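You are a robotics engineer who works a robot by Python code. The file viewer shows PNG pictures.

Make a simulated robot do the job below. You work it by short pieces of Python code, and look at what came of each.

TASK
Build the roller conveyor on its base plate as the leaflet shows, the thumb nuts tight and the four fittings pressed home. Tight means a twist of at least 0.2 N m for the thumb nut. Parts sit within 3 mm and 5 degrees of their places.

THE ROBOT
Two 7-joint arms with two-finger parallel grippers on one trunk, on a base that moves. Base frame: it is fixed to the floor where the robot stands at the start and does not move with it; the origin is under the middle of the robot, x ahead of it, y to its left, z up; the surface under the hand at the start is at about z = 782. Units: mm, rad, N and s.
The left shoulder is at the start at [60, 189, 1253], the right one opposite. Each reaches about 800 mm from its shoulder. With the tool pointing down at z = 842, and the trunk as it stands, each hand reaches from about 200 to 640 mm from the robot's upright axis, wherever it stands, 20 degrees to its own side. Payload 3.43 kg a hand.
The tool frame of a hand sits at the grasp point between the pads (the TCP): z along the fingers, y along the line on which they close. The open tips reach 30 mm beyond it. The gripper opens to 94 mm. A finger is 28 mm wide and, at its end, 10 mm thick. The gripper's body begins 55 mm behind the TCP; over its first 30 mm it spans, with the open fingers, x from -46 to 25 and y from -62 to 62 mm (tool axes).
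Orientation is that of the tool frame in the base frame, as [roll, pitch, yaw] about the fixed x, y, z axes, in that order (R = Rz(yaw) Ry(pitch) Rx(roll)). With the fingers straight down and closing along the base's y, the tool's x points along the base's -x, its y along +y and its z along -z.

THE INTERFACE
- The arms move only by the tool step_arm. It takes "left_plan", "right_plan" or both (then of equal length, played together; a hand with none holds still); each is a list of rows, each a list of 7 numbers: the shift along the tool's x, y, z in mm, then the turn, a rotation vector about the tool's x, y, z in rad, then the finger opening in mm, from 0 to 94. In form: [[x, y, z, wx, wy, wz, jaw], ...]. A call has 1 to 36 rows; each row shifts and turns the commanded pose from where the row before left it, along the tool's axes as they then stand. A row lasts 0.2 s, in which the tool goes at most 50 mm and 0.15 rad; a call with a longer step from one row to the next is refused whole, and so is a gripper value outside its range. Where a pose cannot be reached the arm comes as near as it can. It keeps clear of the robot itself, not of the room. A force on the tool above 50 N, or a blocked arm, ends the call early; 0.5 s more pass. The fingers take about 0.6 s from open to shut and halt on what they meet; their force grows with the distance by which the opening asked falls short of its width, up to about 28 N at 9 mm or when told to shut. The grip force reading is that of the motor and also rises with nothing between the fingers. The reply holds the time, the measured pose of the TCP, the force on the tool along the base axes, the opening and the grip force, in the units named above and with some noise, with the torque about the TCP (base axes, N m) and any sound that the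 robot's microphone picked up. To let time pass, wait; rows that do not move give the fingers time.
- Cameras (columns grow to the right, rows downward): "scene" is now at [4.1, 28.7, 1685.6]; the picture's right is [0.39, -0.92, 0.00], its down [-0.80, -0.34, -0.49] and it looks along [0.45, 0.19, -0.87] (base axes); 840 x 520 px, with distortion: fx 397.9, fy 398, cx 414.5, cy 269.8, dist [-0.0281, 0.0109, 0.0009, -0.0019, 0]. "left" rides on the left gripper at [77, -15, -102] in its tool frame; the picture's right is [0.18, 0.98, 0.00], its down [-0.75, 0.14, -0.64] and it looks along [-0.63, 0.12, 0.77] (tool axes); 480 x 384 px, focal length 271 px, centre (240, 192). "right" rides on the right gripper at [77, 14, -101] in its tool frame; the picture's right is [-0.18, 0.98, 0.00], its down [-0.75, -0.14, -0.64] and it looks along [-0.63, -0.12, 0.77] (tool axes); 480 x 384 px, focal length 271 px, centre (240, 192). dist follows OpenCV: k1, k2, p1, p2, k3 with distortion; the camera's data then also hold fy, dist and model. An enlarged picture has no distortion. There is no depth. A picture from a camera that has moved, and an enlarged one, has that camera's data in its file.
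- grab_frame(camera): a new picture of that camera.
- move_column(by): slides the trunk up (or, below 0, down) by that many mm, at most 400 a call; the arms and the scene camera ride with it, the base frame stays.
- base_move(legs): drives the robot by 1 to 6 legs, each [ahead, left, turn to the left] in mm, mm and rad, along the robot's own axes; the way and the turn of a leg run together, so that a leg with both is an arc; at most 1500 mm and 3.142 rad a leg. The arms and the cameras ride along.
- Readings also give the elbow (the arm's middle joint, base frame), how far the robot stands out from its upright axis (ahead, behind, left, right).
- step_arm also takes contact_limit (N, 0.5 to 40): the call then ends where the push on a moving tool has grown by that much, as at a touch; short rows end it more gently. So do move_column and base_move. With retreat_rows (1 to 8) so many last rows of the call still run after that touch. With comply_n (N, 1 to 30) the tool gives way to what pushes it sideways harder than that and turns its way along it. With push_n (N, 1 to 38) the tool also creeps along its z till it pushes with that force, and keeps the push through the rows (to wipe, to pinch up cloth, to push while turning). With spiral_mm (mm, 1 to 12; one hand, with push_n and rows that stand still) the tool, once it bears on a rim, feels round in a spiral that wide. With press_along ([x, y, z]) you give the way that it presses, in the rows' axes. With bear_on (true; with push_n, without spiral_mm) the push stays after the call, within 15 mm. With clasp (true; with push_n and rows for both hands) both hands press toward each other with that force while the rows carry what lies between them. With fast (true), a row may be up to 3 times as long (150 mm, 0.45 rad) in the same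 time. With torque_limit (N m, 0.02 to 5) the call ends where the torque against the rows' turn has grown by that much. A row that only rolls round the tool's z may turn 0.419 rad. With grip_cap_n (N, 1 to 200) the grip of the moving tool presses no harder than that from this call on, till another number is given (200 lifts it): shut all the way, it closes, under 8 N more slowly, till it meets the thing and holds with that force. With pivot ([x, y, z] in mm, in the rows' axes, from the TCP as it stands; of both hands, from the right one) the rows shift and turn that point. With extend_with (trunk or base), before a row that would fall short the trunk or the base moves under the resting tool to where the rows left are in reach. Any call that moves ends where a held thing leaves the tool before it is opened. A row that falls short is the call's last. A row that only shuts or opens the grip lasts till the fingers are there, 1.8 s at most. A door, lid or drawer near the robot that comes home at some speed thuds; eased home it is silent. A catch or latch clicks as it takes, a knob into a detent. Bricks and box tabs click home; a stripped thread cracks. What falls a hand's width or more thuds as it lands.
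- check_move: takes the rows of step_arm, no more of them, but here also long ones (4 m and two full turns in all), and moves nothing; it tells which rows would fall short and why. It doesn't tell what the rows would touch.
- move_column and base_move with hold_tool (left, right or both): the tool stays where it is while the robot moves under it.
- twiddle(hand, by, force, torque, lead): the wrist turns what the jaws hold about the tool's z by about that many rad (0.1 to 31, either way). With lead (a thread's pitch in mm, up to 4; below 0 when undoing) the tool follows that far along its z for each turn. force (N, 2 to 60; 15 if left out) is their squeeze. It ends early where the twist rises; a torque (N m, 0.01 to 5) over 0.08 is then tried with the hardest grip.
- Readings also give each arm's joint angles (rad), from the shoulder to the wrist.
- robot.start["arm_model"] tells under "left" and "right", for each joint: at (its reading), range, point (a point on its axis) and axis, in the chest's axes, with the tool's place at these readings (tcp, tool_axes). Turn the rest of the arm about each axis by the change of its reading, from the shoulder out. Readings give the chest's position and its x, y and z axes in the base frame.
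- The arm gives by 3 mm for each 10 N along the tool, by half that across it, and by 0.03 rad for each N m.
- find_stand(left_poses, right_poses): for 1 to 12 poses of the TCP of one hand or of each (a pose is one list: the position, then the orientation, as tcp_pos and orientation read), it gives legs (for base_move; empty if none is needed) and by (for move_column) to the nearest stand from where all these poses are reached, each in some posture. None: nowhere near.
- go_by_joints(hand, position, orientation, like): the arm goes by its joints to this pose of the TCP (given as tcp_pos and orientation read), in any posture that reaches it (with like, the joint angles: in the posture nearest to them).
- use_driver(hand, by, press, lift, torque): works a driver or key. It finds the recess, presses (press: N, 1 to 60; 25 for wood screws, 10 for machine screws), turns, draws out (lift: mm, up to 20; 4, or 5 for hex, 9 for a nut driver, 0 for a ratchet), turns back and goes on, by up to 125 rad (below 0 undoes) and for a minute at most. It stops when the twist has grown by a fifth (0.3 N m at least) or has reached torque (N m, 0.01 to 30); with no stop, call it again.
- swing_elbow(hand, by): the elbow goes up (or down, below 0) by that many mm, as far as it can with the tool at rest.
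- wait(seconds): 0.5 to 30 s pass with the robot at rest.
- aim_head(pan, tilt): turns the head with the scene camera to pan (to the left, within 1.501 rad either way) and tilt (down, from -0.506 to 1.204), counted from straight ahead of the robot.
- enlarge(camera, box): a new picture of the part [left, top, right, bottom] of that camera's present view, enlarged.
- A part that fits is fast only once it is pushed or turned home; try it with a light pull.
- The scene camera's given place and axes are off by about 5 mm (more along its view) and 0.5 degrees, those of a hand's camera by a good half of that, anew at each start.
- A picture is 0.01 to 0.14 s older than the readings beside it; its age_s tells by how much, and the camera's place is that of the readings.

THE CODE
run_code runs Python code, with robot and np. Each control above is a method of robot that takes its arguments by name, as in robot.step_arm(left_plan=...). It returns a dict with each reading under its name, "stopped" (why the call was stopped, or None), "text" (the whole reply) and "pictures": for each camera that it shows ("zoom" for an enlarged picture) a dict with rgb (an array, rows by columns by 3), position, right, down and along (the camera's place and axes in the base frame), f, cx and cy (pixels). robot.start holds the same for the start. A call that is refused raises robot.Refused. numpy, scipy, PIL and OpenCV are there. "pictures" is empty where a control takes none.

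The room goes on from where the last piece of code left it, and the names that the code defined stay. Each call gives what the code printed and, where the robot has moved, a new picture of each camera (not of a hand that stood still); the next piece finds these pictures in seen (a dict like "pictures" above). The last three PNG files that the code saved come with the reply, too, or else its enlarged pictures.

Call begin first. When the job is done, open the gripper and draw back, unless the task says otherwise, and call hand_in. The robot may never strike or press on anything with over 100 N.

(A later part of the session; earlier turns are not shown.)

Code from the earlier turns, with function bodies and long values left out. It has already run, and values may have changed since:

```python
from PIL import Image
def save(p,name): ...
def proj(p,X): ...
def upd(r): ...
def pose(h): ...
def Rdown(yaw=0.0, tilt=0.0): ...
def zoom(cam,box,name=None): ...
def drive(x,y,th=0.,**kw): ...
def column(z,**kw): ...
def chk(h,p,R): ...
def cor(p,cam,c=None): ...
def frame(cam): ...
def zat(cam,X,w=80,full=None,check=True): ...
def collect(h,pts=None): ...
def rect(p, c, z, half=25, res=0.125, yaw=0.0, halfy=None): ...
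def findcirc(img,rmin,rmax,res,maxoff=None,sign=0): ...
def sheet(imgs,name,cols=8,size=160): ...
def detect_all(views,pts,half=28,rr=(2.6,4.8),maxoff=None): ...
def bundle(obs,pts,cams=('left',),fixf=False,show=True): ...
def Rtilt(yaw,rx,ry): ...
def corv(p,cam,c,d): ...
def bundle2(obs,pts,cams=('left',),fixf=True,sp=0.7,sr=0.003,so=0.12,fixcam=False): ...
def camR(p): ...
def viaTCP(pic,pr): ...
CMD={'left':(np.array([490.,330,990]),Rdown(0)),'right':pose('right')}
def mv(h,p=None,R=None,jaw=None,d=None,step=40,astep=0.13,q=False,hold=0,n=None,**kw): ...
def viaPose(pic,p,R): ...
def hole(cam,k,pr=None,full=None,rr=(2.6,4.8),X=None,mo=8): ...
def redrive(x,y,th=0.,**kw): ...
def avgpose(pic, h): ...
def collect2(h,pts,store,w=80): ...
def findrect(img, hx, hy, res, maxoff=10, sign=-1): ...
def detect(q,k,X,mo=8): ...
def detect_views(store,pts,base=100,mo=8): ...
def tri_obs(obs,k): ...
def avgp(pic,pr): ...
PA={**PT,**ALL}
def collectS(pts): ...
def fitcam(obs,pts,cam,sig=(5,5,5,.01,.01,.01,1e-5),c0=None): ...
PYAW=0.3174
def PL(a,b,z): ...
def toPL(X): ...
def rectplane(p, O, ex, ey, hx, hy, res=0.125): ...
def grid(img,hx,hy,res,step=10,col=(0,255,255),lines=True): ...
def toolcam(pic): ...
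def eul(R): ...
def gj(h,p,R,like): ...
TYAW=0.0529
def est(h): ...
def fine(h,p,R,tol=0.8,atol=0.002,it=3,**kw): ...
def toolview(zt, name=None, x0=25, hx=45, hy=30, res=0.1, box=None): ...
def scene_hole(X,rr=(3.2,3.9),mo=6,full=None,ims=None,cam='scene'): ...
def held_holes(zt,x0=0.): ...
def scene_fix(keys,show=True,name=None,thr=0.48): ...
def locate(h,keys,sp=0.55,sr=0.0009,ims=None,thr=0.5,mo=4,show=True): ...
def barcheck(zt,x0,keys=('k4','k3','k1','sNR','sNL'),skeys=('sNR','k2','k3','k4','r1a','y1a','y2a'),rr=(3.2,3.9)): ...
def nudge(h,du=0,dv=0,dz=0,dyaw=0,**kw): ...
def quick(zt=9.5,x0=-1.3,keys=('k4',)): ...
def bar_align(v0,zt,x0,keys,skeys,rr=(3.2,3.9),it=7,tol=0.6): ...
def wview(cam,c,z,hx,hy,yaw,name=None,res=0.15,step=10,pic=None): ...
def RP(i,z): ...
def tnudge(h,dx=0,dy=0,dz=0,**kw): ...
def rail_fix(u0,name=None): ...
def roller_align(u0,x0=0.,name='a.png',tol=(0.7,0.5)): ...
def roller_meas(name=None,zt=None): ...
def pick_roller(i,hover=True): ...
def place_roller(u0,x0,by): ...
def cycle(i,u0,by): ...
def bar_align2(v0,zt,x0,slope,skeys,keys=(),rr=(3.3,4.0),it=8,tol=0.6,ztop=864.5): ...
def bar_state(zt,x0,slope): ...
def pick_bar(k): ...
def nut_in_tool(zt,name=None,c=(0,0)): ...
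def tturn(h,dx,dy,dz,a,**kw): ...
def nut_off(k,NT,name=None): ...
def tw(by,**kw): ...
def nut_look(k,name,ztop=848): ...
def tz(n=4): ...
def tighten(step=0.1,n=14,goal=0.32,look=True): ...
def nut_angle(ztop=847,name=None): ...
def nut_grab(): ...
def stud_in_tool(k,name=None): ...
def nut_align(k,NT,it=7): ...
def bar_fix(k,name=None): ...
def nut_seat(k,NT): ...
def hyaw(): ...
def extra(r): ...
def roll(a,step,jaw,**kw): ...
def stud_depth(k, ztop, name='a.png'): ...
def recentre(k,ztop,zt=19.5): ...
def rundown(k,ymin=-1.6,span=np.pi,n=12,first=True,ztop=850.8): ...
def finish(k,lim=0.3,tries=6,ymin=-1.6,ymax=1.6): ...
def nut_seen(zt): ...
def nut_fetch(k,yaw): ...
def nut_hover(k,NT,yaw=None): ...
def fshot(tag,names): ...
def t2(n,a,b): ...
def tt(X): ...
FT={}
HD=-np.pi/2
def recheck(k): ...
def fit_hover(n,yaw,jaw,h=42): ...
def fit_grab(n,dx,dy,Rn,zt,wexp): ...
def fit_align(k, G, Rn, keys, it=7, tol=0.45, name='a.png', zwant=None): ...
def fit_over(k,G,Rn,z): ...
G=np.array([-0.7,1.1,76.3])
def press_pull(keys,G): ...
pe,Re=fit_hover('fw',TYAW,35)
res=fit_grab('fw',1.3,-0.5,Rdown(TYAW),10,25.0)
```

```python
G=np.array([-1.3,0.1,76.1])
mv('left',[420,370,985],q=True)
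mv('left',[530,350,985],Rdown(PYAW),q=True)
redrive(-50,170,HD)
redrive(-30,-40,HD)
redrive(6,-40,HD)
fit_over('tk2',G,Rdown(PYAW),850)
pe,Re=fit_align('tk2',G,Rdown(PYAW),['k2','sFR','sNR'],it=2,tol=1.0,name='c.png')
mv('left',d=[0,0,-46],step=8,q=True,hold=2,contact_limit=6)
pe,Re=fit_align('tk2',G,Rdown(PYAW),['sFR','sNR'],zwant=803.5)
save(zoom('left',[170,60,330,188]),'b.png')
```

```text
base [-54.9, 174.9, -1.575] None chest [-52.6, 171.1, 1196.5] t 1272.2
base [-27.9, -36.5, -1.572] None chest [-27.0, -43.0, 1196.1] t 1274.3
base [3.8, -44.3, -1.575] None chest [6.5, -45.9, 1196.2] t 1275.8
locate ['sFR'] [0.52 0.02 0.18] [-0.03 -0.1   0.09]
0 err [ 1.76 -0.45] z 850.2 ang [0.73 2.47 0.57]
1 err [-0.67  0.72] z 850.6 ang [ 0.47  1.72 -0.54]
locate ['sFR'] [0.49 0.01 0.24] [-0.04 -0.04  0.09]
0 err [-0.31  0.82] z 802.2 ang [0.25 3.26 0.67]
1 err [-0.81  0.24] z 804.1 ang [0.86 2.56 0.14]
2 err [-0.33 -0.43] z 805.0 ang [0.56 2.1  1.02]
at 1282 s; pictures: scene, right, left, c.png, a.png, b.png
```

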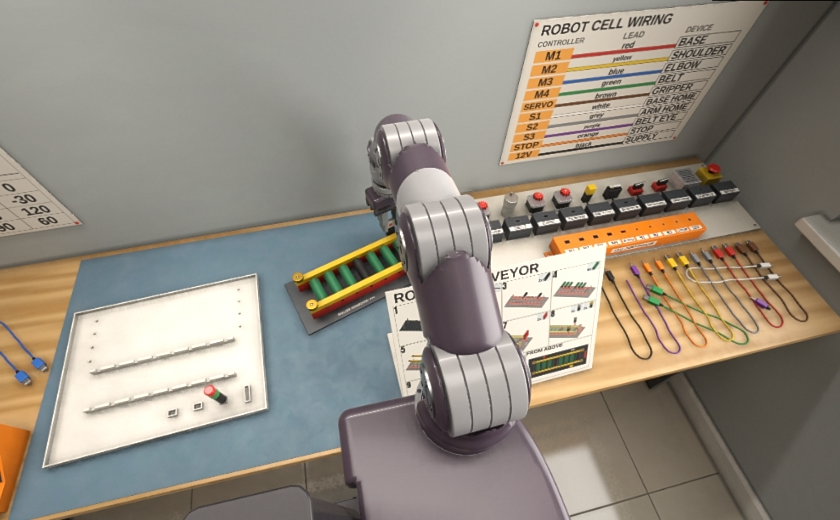

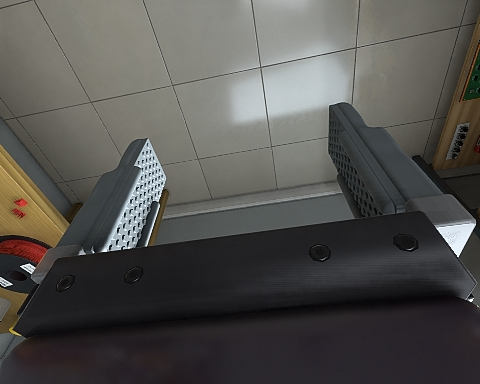

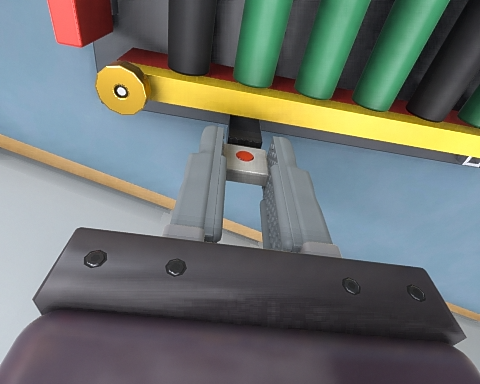

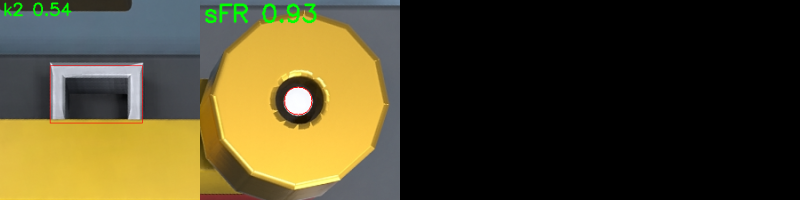

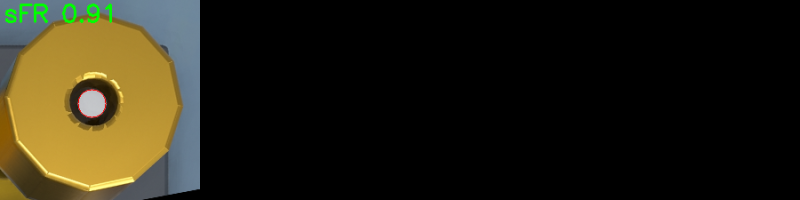

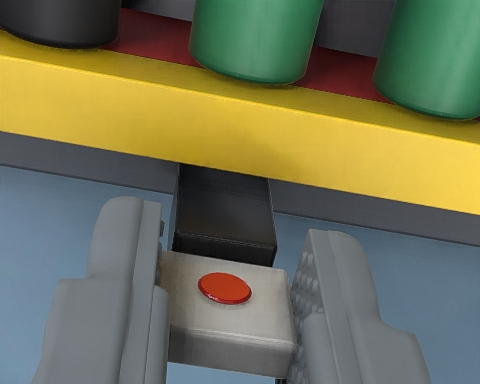

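```python
r=mv('left',d=[0.2,0.2,-16.5],step=1.2,contact_limit=7,hold=1)
pe,Re=locate('left',['sFR']);print('peg end',pe+Re@G-PA['tk2'])
```

```text
left t 1285.6 p [710.0, -94.6, 867.1] o [3.14, -0.003, -2.822] F [-4.4, 2.8, 2.6] T [-0.02, 0.02, 0.0] w 24.9 g 28.0 stop stopped in row 13 (left hand): the force on the tool changed by as much as was asked; the commanded pose now lies on the row's line, as far along as the tool got
  >> heard: snap
  >> stopped in row 13 (left hand): the force on the tool changed by as much as was asked; the commanded pose now lies on the row's line, as far along as the tool got
locate ['sFR'] [ 1.08 -0.19  0.54] [-0.1  -0.05  0.15]
peg end [-0.5  -0.11 -7.09]
at 1286 s; pictures: scene, left, 2601_zoom.png
```

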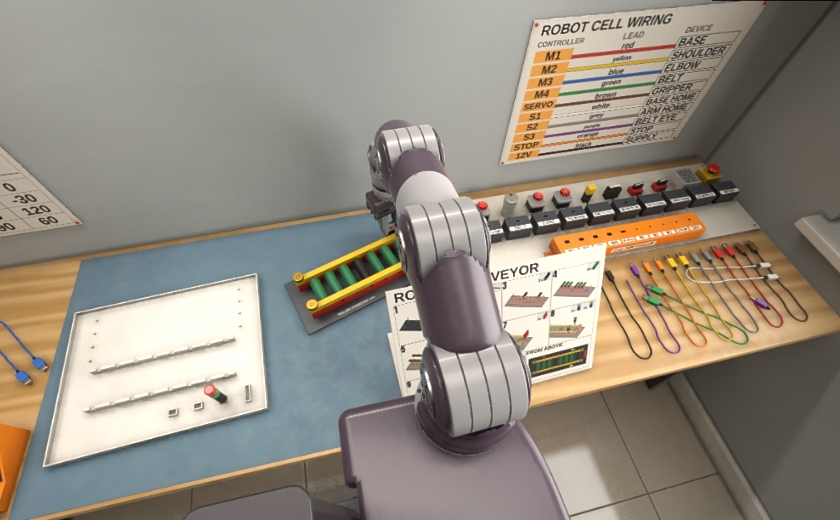

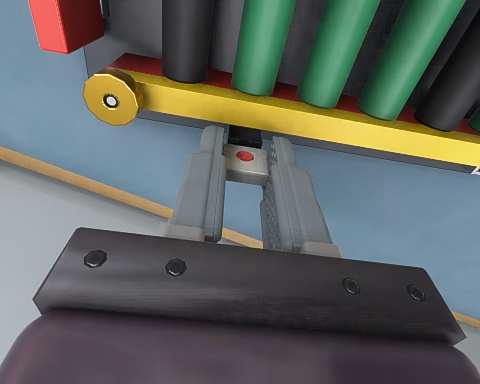

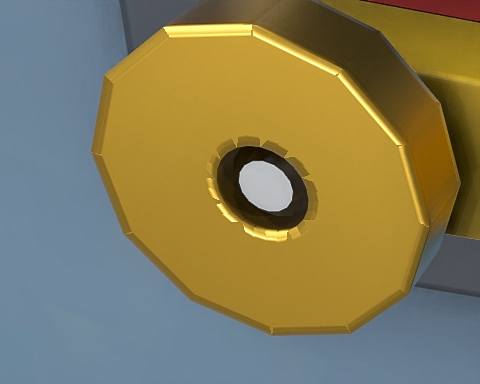

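```python
tnudge('left',0.4,0.4,0)
press_pull(['sFR'],G)
r=mv('left',jaw=34,hold=2);CMD['left']=est('left')
mv('left',d=[0,0,36],step=10,q=True,hold=1)
save(zoom('left',[140,40,360,216]),'b.png')
mv('left',d=[0,0,70],q=True)
mv('left',[640,-80,975],q=True)
redrive(-40,170,HD)
mv('left',[500,130,975],Rdown(TYAW),q=True)
redrive(-130,390,HD)
pe,Re=fit_hover('fl',TYAW,29)
toolview(pe[2]-FT['fl'][2],'a.png',x0=10,hx=30,hy=25,res=0.07);
```

```text
press [-1.84, 1.73, 3.92] -6.82
press [-1.46, 1.59, 6.08] -6.81
press [-3.69, 1.97, 8.23] -6.78
press [-4.04, 2.15, 9.92] -6.8
press [-3.9, 1.98, 13.26] -6.82
pull [-4.24, 2.47, 11.48] -6.82
pull [-2.09, 1.94, 7.74] -6.8
pull [-1.62, 1.87, 3.7] -6.81
pull [-1.19, 1.64, 2.17] -6.8
pull [0.68, 1.81, 2.09] -6.88
pull [-0.17, 2.0, 0.36] -6.89
pull [-0.95, 2.54, -2.31] -6.83
pull [-1.55, 2.08, -4.48] -6.85
rest [-1.54, 2.41, -0.17] -6.86
left t 1299.8 p [710.7, -94.5, 867.3] o [-3.141, 0.001, -2.825] F [-0.3, 0.5, -0.1] T [0.0, -0.01, 0.02] w 34.0 g 0.0 stop None
base [-40.4, 166.1, -1.566] None chest [-38.3, 170.2, 1196.9] t 1304.8
base [-124.7, 391.8, -1.576] None chest [-125.1, 394.7, 1195.6] t 1308.1
nominal in tool [-1.28 -1.07 42.21] ang [3.54 1.45 6.9 ] [1.55, 0.41, 0.782, 1.752, -0.024, 0.199, 0.108]
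at 1310 s; pictures: scene, right, left, b.png, a.png
```

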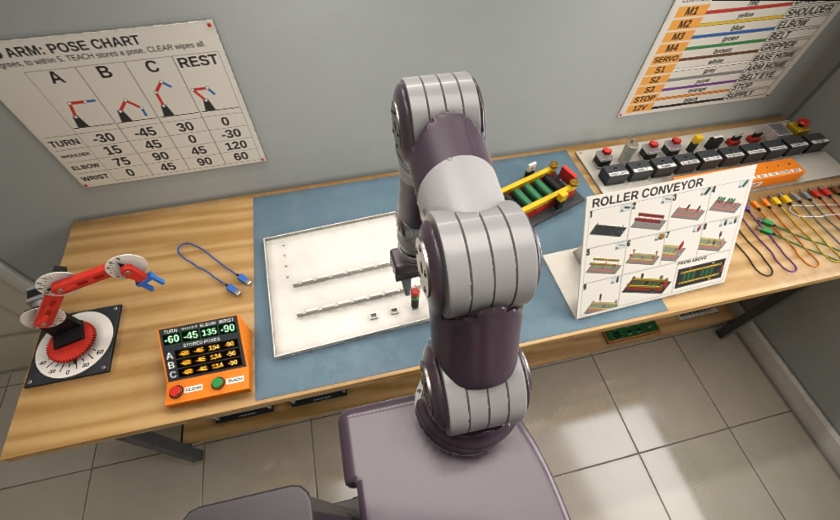

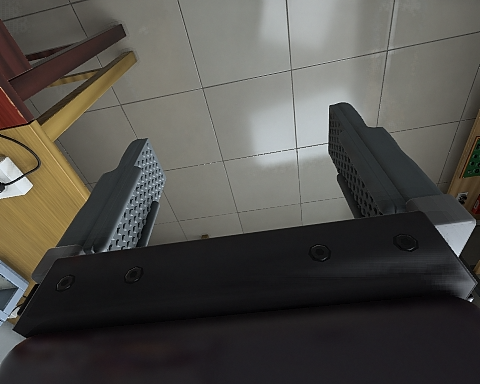

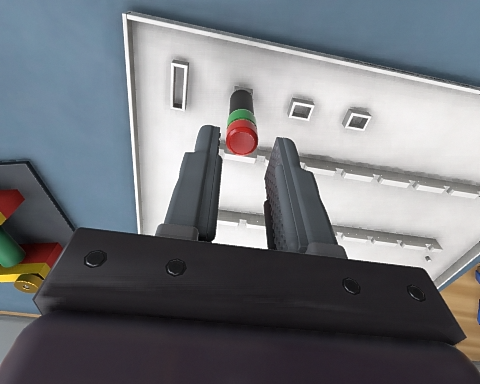

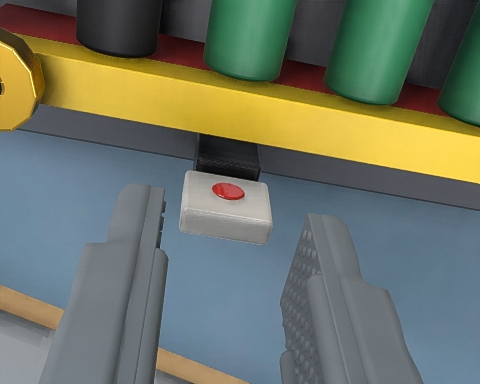

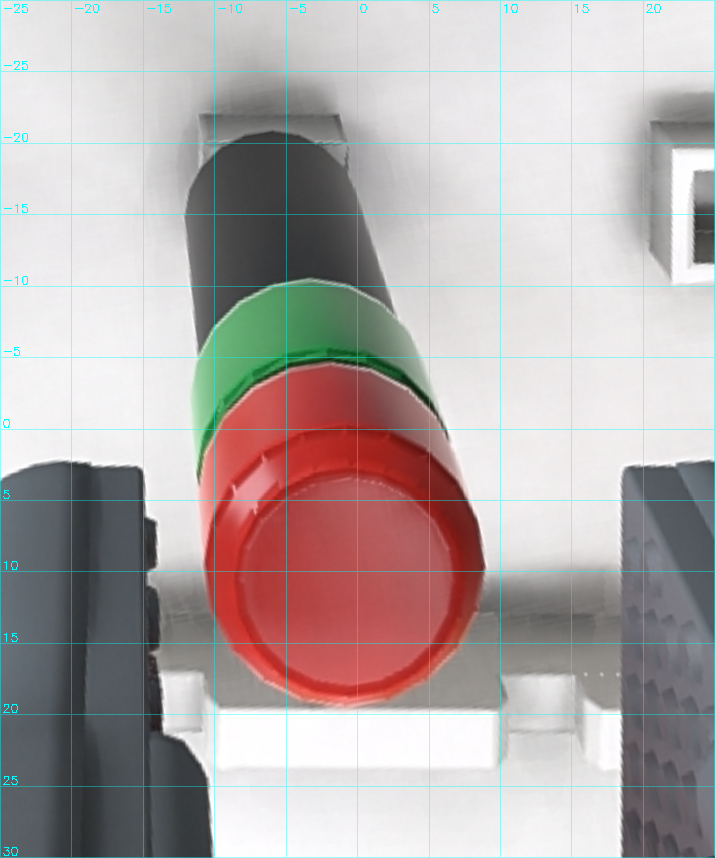

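```python
res=fit_grab('fl',-0.6,-0.85,Rdown(TYAW),7,18.8)
print(res)
if res is not None:
    zt=res[0]
    toolview(zt,'a.png',x0=10,hx=30,hy=25,res=0.07)
```

```text
ang [-3.22  2.17 -1.87] off [-1.71  1.93]
left t 1313.6 p [376.5, 326.3, 870.0] o [-3.138, -0.002, -3.09] F [0.5, -0.7, 1.0] T [0.0, -0.01, 0.0] w 18.9 g 27.9 stop None
grip [1.51 0.06 8.16] ang [-3.61  1.88 -1.09]
left t 1315.6 p [376.4, 324.5, 884.3] o [-3.138, -0.002, -3.09] F [0.6, -0.6, -0.4] T [0.03, -0.02, 0.0] w 18.9 g 27.9 stop None
left t 1317.0 p [375.9, 325.1, 954.0] o [-3.138, -0.004, -3.09] F [-0.2, -0.6, -0.5] T [0.01, -0.02, 0.01] w 18.9 g 28.1 stop None
(np.float64(8.150694417133991), array([[-1.  , -0.05, -0.  ],
       [-0.05,  1.  , -0.  ],
       [ 0.  , -0.  , -1.  ]]))
at 1317 s; pictures: scene, left, a.png
```

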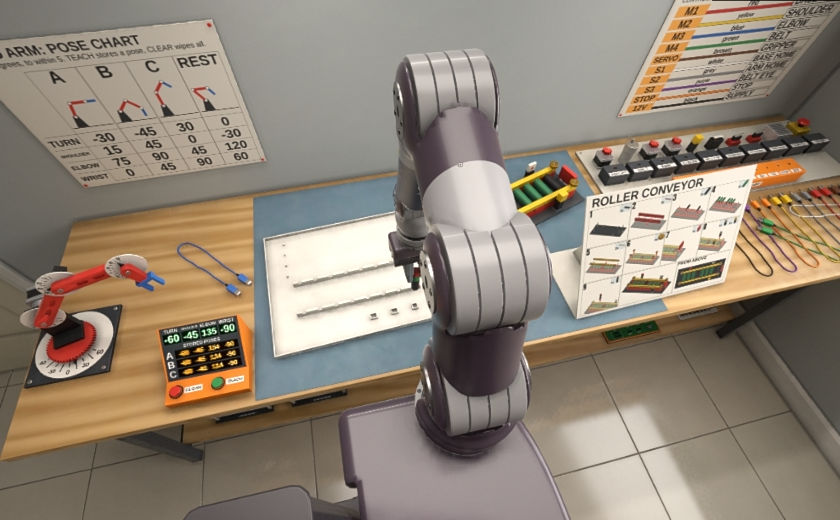

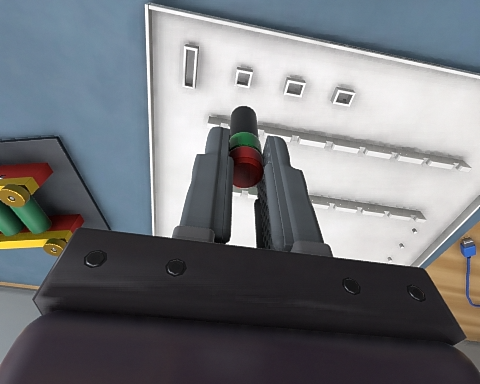

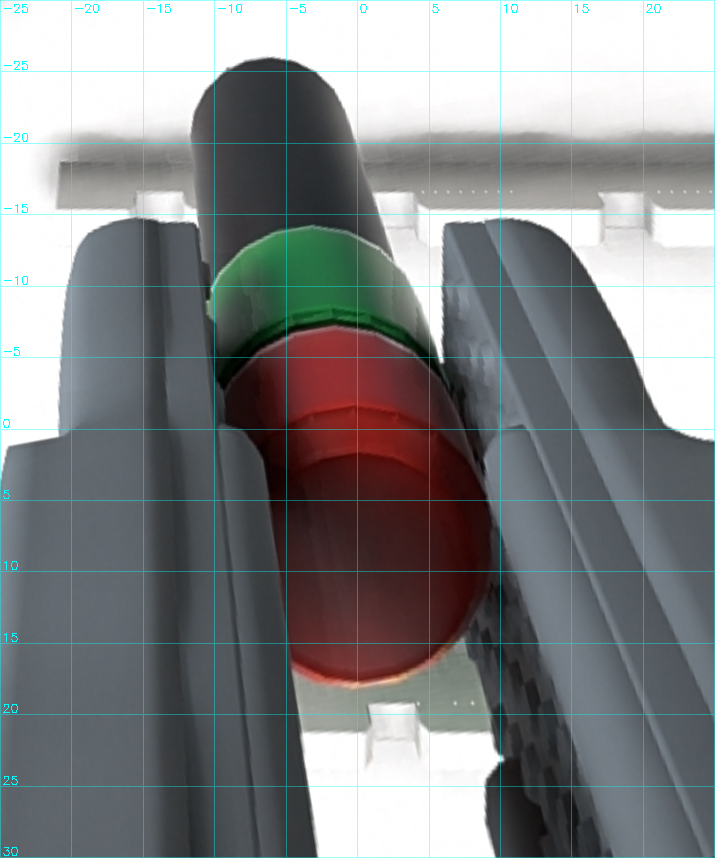

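```python
z=zoom('scene',[385,250,445,300]);Image.fromarray(z['rgb']).resize((900,750)).save('a.png')
print(z['rgb'].shape)
pe,Re=est('left')
for d in (0,67.5,75):
    print(d,proj(z,pe+Re@np.array([1.6,0,zt+d]))*900/z['rgb'].shape[1])
toolview(zt+67.5,'b.png',x0=2,hx=16,hy=16,res=0.04)
```

```text
(519, 840, 3)
0 [520.2  209.82]
67.5 [516.85 396.25]
75 [516.5  415.49]
at 1317 s; pictures: a.png, b.png
```

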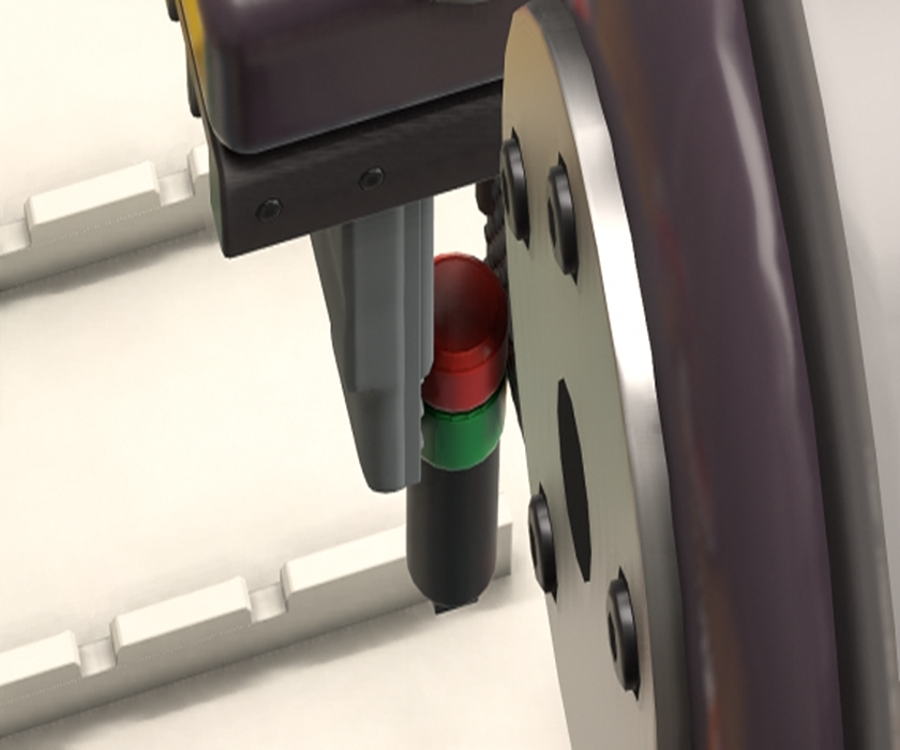

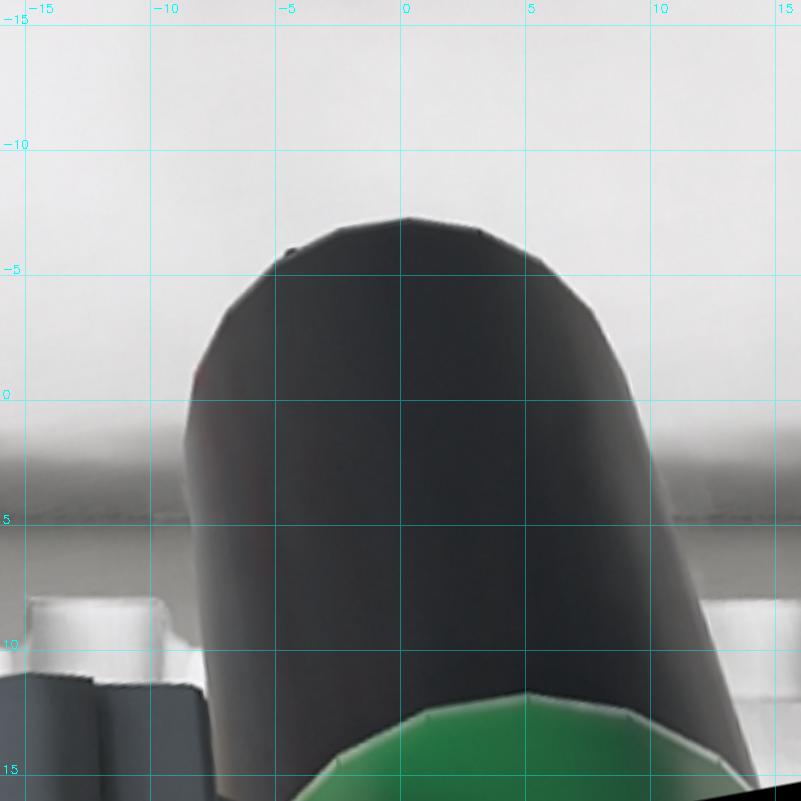

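```python
for k in ['k1','k2','k3','k4','sFL','sNL','sFR','sNR']: print(k,PA[k],toPL(PA[k]))
G=np.array([0.3,0.3,zt+75])
mv('left',[420,330,995]);mv('left',[530,320,995],Rdown(PYAW))
r=redrive(-30,150,HD);print(r['stopped'],pose('left')[0])
```

```text
k1 [652.62  87.96 799.14] [-95.08  64.87 799.14]
k2 [712.   -92.72 798.95] [ 95.1   64.89 798.95]
k3 [ 678.52 -199.14  799.23] [185.77  -0.13 799.23]
k4 [ 588.27 -133.23  798.75] [ 94.97 -65.3  798.75]
sFL [609.97 144.53 846.56] [-162.13   42.01  846.56]
sNL [530.13 118.3  846.57] [-162.14  -42.03  846.57]
sFR [ 711.21 -163.47  846.24] [162.08  42.07 846.24]
sNR [ 631.34 -189.83  846.11] [162.19 -42.05 846.11]
left t 1317.8 p [420.2, 331.4, 996.7] o [-3.137, -0.004, -3.09] F [-0.2, 0.5, -0.3] T [-0.03, 0.0, 0.02] w 18.9 g 28.2 stop None
left t 1318.9 p [532.1, 319.9, 993.6] o [3.141, -0.004, -2.824] F [0.3, -0.3, -0.1] T [-0.03, 0.01, 0.0] w 18.9 g 27.8 stop None
base [-24.8, 153.8, -1.563] None chest [-27.3, 156.7, 1196.7] t 1320.9
None [628.4  89.2 995. ]
at 1321 s; pictures: scene, right, left
```

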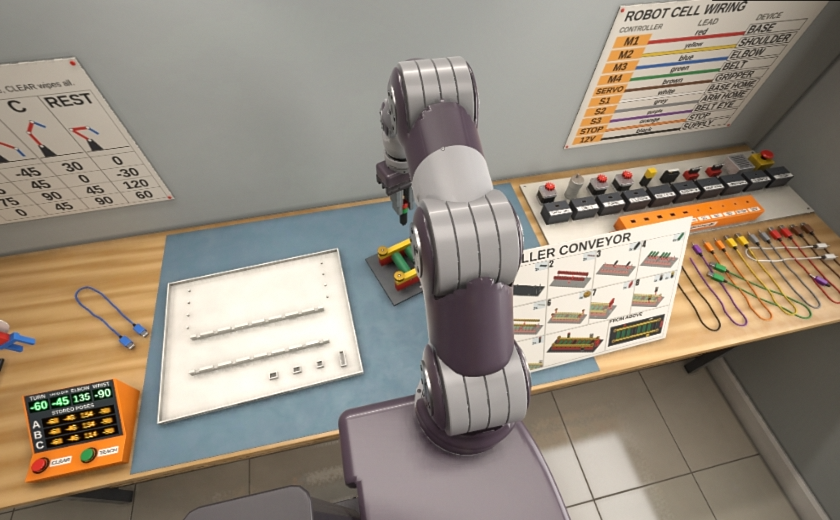

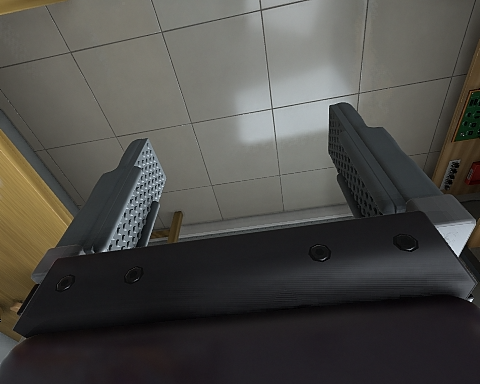

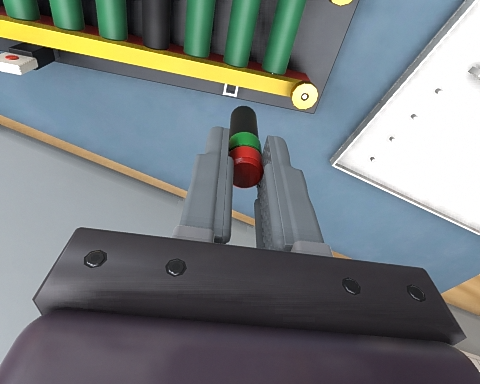

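```python
fit_over('tk1',G,Rdown(PYAW),850)
fit_align('tk1',G,Rdown(PYAW),['sFL','sNL'],it=3,tol=0.8)
toolview(zt+67.5,'b.png',x0=2,hx=16,hy=16,res=0.04)
```

```text
locate ['sFL'] [0.9  0.01 0.11] [ 0.02 -0.15 -0.11]
0 err [-0.22  0.17] z 850.9 ang [-0.21  1.78 -4.58]
at 1323 s; pictures: scene, left, a.png, b.png
```

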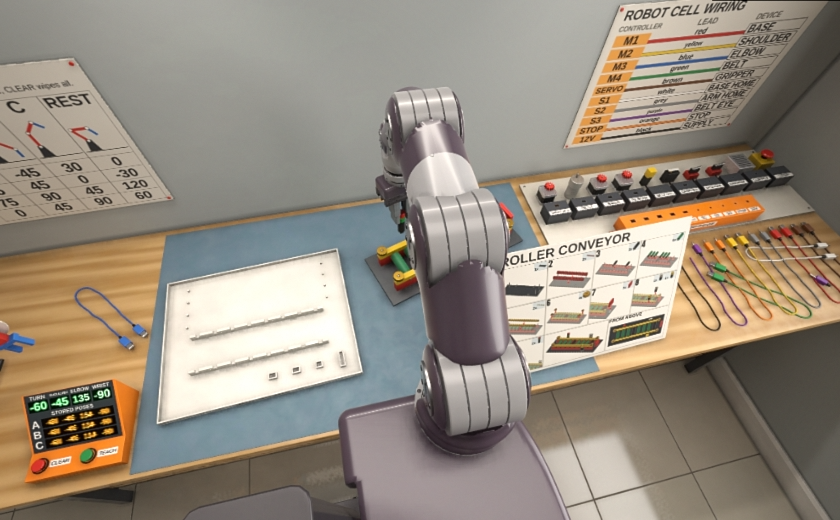

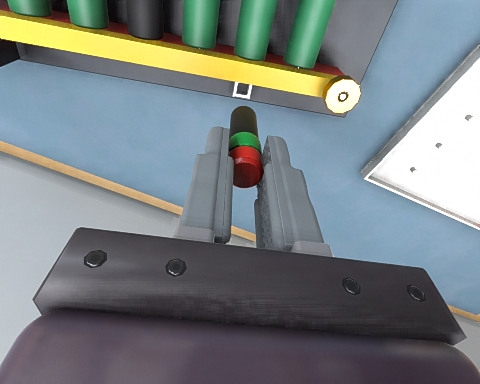

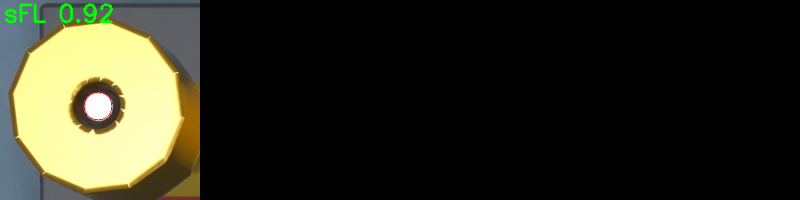

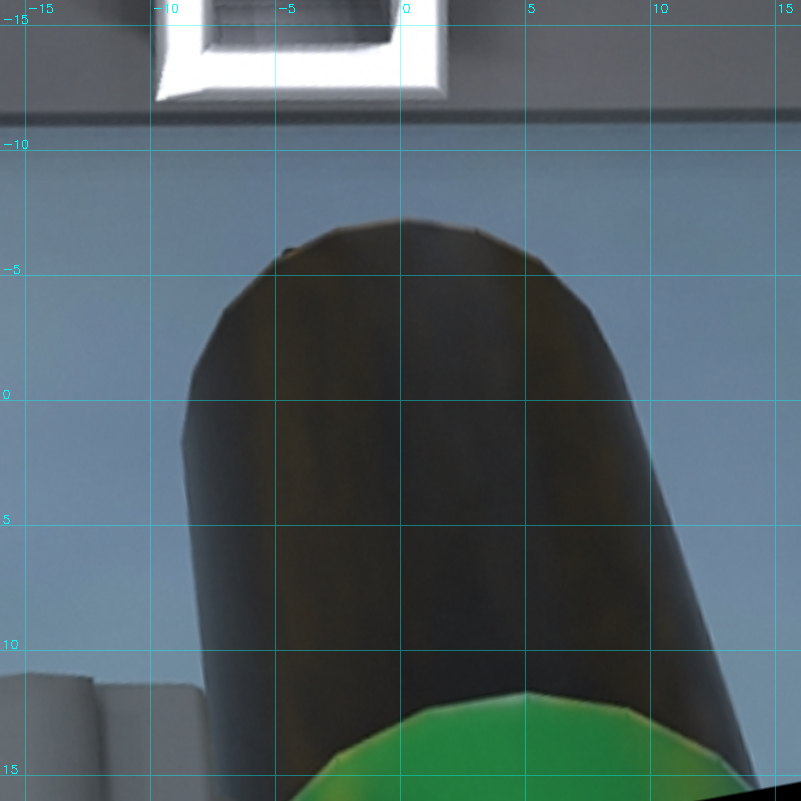

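```python
G=np.array([0.3,0.2,zt+75])
r=mv('left',d=[0,0,-45],step=8,hold=2,contact_limit=6)
if not r['stopped']:
    pe,Re=fit_align('tk1',G,Rdown(PYAW),['sFL','sNL'],zwant=804)
    toolview(zt+67.5,'b.png',x0=6,hx=18,hy=18,res=0.045)
    if pe is not None:
        r=mv('left',d=[0,0,-16],step=1.2,contact_limit=7,hold=1)
        pe,Re=locate('left',['sFL']);print('peg end',pe+Re@G-PA['tk1'])
```

```text
left t 1325.2 p [653.1, 87.5, 889.6] o [3.141, -0.001, -2.829] F [0.1, -0.4, -0.3] T [0.04, 0.02, 0.03] w 18.9 g 28.1 stop None
locate ['sFL'] [ 1.06 -0.2   0.01] [-0.02 -0.09 -0.09]
0 err [-0.22 -0.08] z 806.4 ang [ 0.38  1.44 -5.42]
left t 1328.4 p [653.6, 88.0, 874.6] o [-3.14, -0.001, -2.829] F [2.0, 0.5, 1.1] T [0.02, -0.05, -0.01] w 18.9 g 27.7 stop None
  >> heard: snap
locate ['sFL'] [ 0.02 -0.44 -0.31] [-0.08 -0.04  0.04]
peg end [ 0.26  0.2  -6.85]
at 1328 s; pictures: scene, left, a.png, b.png
```

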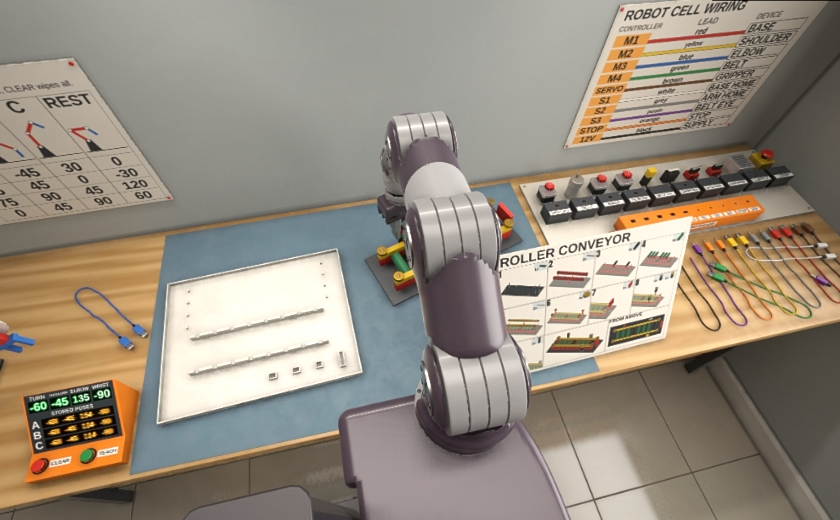

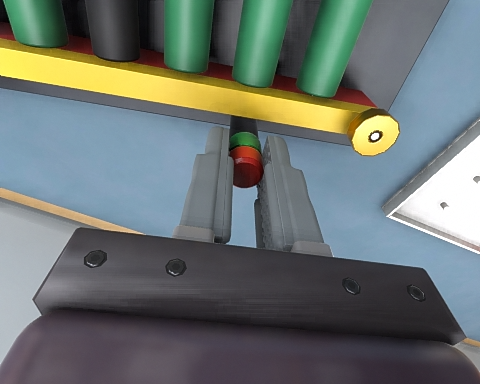

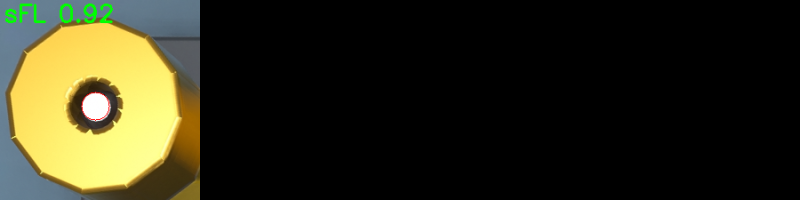

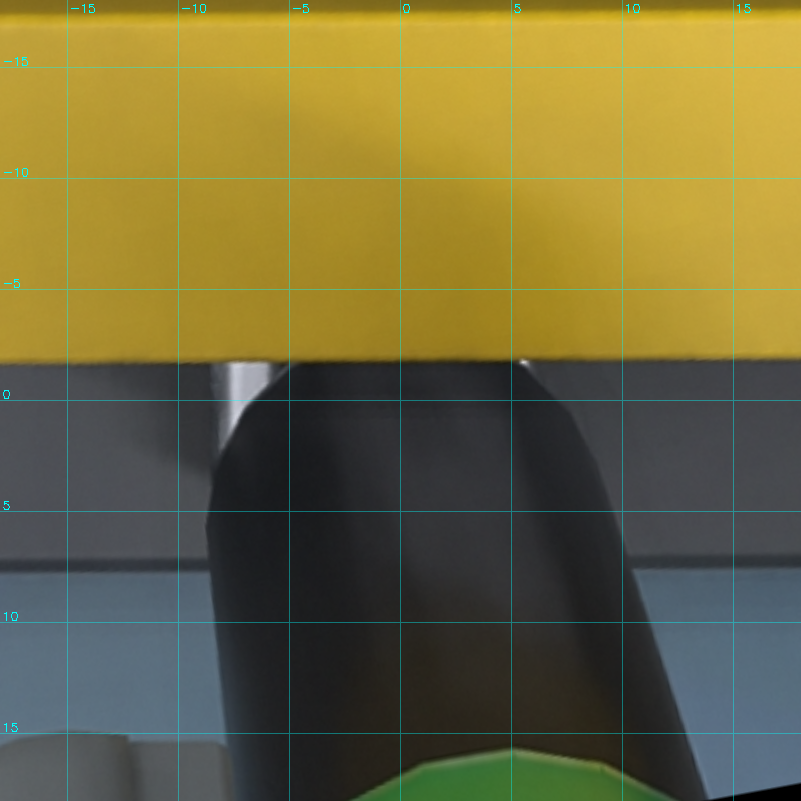

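```python
press_pull(['sFL'],G)
toolview(zt,'a.png',x0=10,hx=30,hy=25,res=0.07);
```

```text
press [0.89, -0.53, 4.52] -6.87
press [0.23, -1.24, 6.55] -6.86
press [0.24, -1.32, 10.08] -6.85
press [0.08, -1.25, 11.53] -6.86
press [-0.42, -0.99, 15.05] -6.85
pull [-0.36, -1.18, 11.76] -6.85
pull [0.02, -1.15, 9.91] -6.88
pull [0.31, -0.93, 6.74] -6.84
pull [0.59, -2.62, 2.75] -6.86
pull [0.81, -1.83, 2.3] -6.88
pull [0.91, -1.66, 0.24] -6.85
pull [0.76, -1.42, -2.44] -6.83
pull [0.66, -1.44, -5.55] -6.84
rest [-0.34, -1.27, -3.19] -6.84
at 1341 s; pictures: scene, a.png
```

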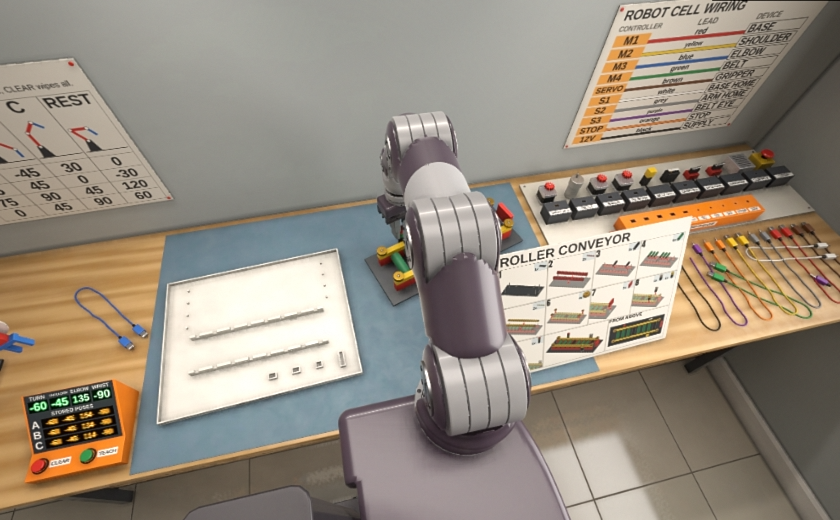

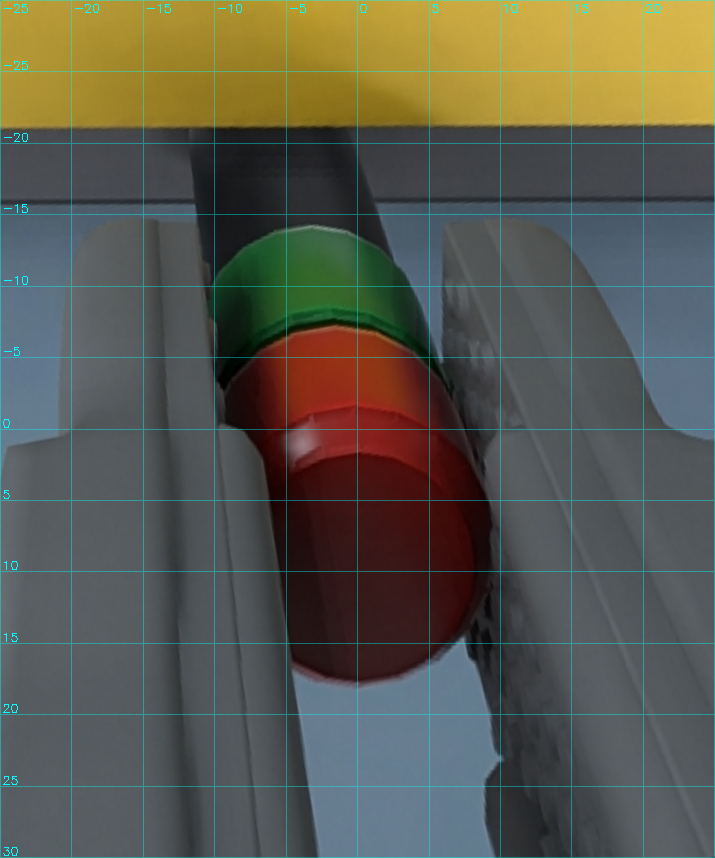

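```python
r=upd(robot.step_arm(left_plan=[[0,0,1.0,0,0,0,0]]+[[0,0,0,0,0,0,0]]*3));extra(r);print(r['left_mean force']);CMD['left']=est('left')
mv('left',jaw=32,hold=2);CMD['left']=est('left')
mv('left',d=[0,0,36],step=6,contact_limit=6,hold=1)
mv('left',d=[0,0,75],step=20,hold=2)
```

```text
[0.03, -1.32, -0.18]
left t 1342.9 p [653.4, 88.4, 874.5] o [3.137, 0.002, -2.83] F [0.1, 0.2, 0.0] T [-0.01, 0.0, 0.03] w 31.9 g 0.2 stop None
left t 1344.8 p [652.3, 88.7, 910.1] o [3.137, 0.002, -2.83] F [1.2, 1.1, 0.1] T [0.02, 0.01, -0.02] w 31.9 g 0.1 stop None
left t 1346.2 p [654.4, 88.7, 986.0] o [3.134, -0.001, -2.828] F [-0.2, 0.2, -1.1] T [-0.01, 0.0, -0.01] w 31.9 g 0.0 stop None
at 1346 s; pictures: scene, left
```

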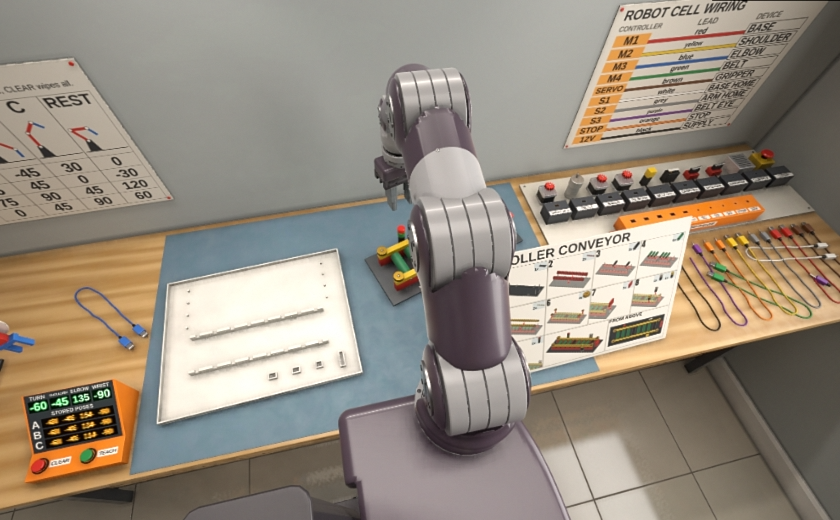

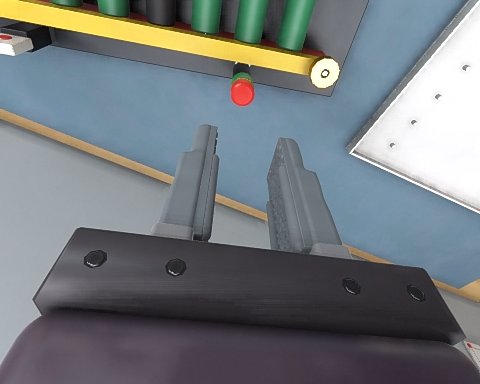

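```python
mv('left',[590,200,1040],jaw=94)
mv('left',[470,400,1040],Rdown(0.7))
r=upd(robot.aim_head(pan=1.3,tilt=0.9))
f=frame('scene')
pts=np.array([PL(u,v,z) for u in(-215,215) for v in(-95,95) for z in(785,875)]);uv=proj(f,pts)
box=[uv[:,0].min(),uv[:,1].min(),uv[:,0].max(),uv[:,1].max()];print(box)
z=zoom('scene',box);Image.fromarray(z['rgb']).save('a.png')
```

```text
left t 1347.6 p [590.3, 198.9, 1038.0] o [3.137, 0.0, -2.83] F [-0.2, 0.4, -0.9] T [0.0, 0.01, 0.0] w 94.1 g 0.1 stop None
SHORT [ 470.  400. 1040.] [ 486.8  369.6 1039.7]
left t 1349.3 p [486.8, 369.6, 1039.7] o [3.14, -0.003, -2.496] F [0.0, 0.2, -0.8] T [0.0, 0.01, -0.02] w 94.1 g 0.1 stop None
  >> left hand out of reach, approached as far as the arm can: row 6 (row 6: joint 1 at its end (1 is at the shoulder); short by 36.0 mm and 0.052 rad)
[np.float64(342.7702592373547), np.float64(213.02049947434523), np.float64(529.706850074251), np.float64(358.92691073257424)]
at 1350 s; pictures: scene, left, a.png
```

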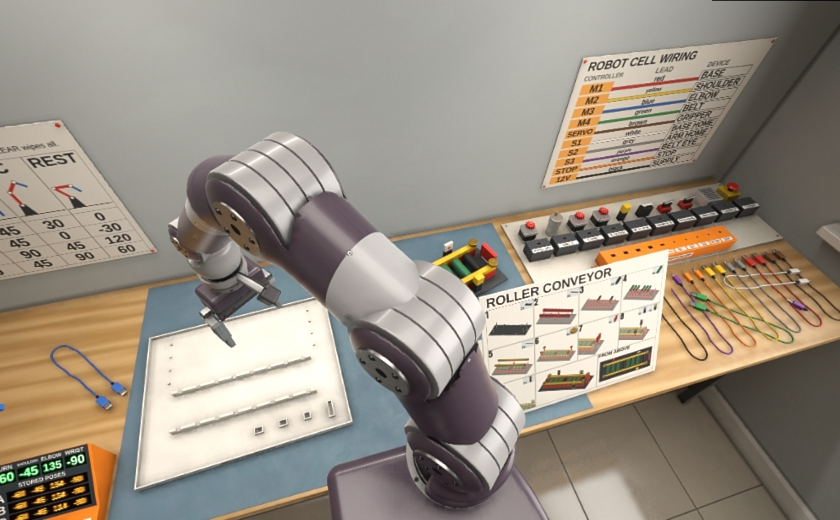

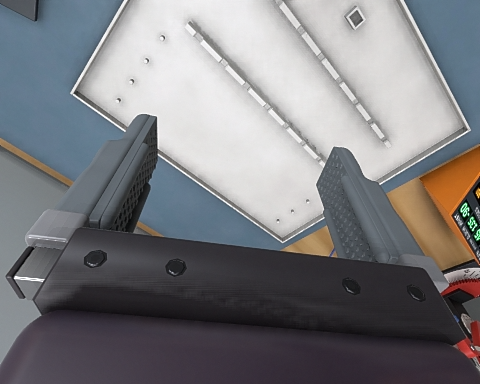

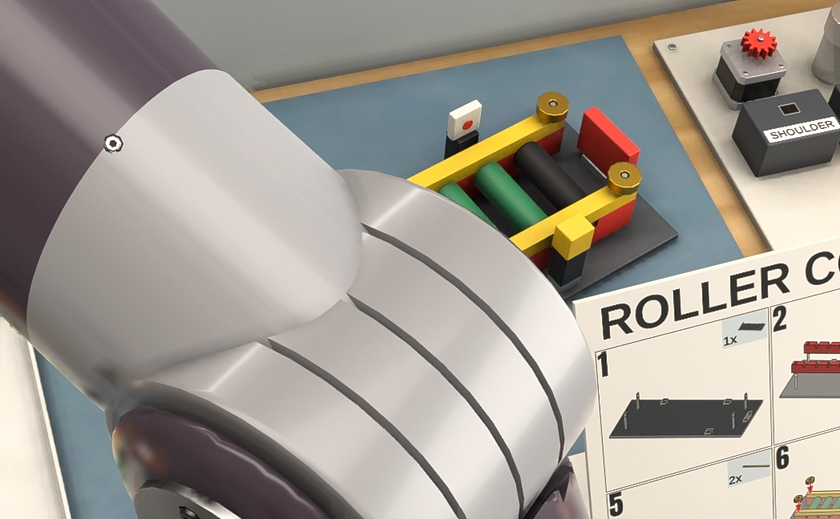

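```python
mv('left',[450,300,1080],Rdown(0.6))
r=redrive(-150,370,HD);print(r['stopped'],pose('left')[0])
r=upd(robot.aim_head(pan=1.1,tilt=0.85))
f=frame('scene')
uv=proj(f,pts)
box=[uv[:,0].min(),uv[:,1].min(),uv[:,0].max(),uv[:,1].max()];print(box)
z=zoom('scene',box);Image.fromarray(z['rgb']).save('a.png')
```

```text
left t 1351.4 p [448.7, 301.5, 1081.0] o [-3.14, 0.004, -2.54] F [0.5, 0.7, 0.1] T [-0.02, -0.05, 0.02] w 94.1 g 0.1 stop None
base [-155.1, 367.7, -1.569] None chest [-152.1, 370.4, 1196.0] t 1353.6
None [ 324.3  518.3 1080.9]
[np.float64(354.11508482041796), np.float64(185.74989645020605), np.float64(508.78080262894844), np.float64(316.2986218220756)]
at 1355 s; pictures: scene, right, left, a.png
```

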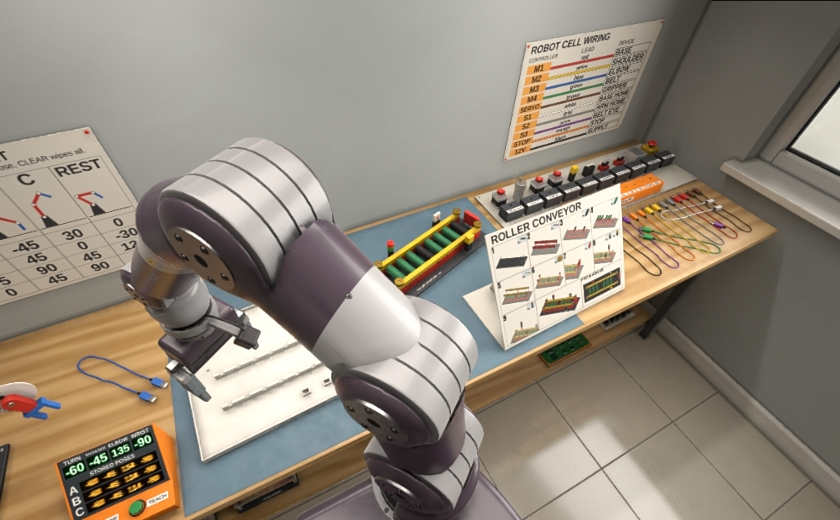

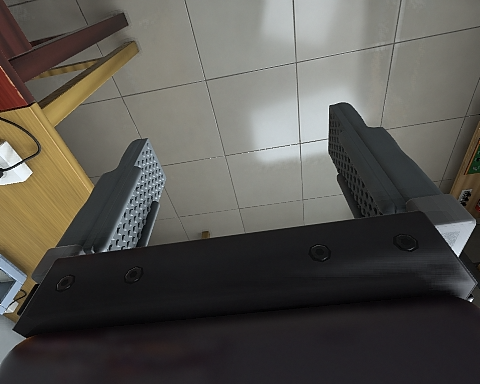

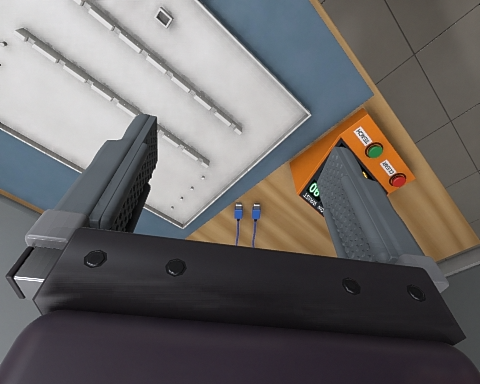

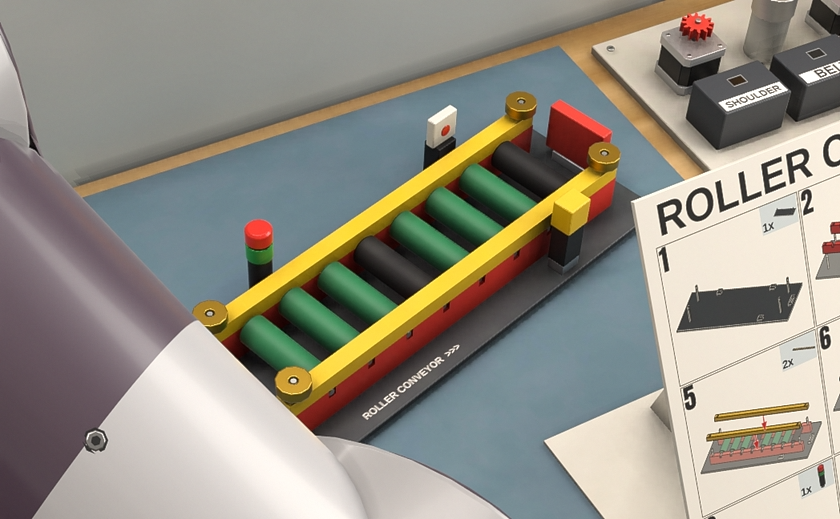

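```python
z=zoom('scene',[535,262,630,322]);Image.fromarray(z['rgb']).save('a.png')
z=zoom('scene',[425,200,495,255]);Image.fromarray(z['rgb']).save('b.png')
z=zoom('scene',[368,235,440,300]);Image.fromarray(z['rgb']).save('c.png')
```

```text
at 1355 s; pictures: a.png, b.png, c.png
```

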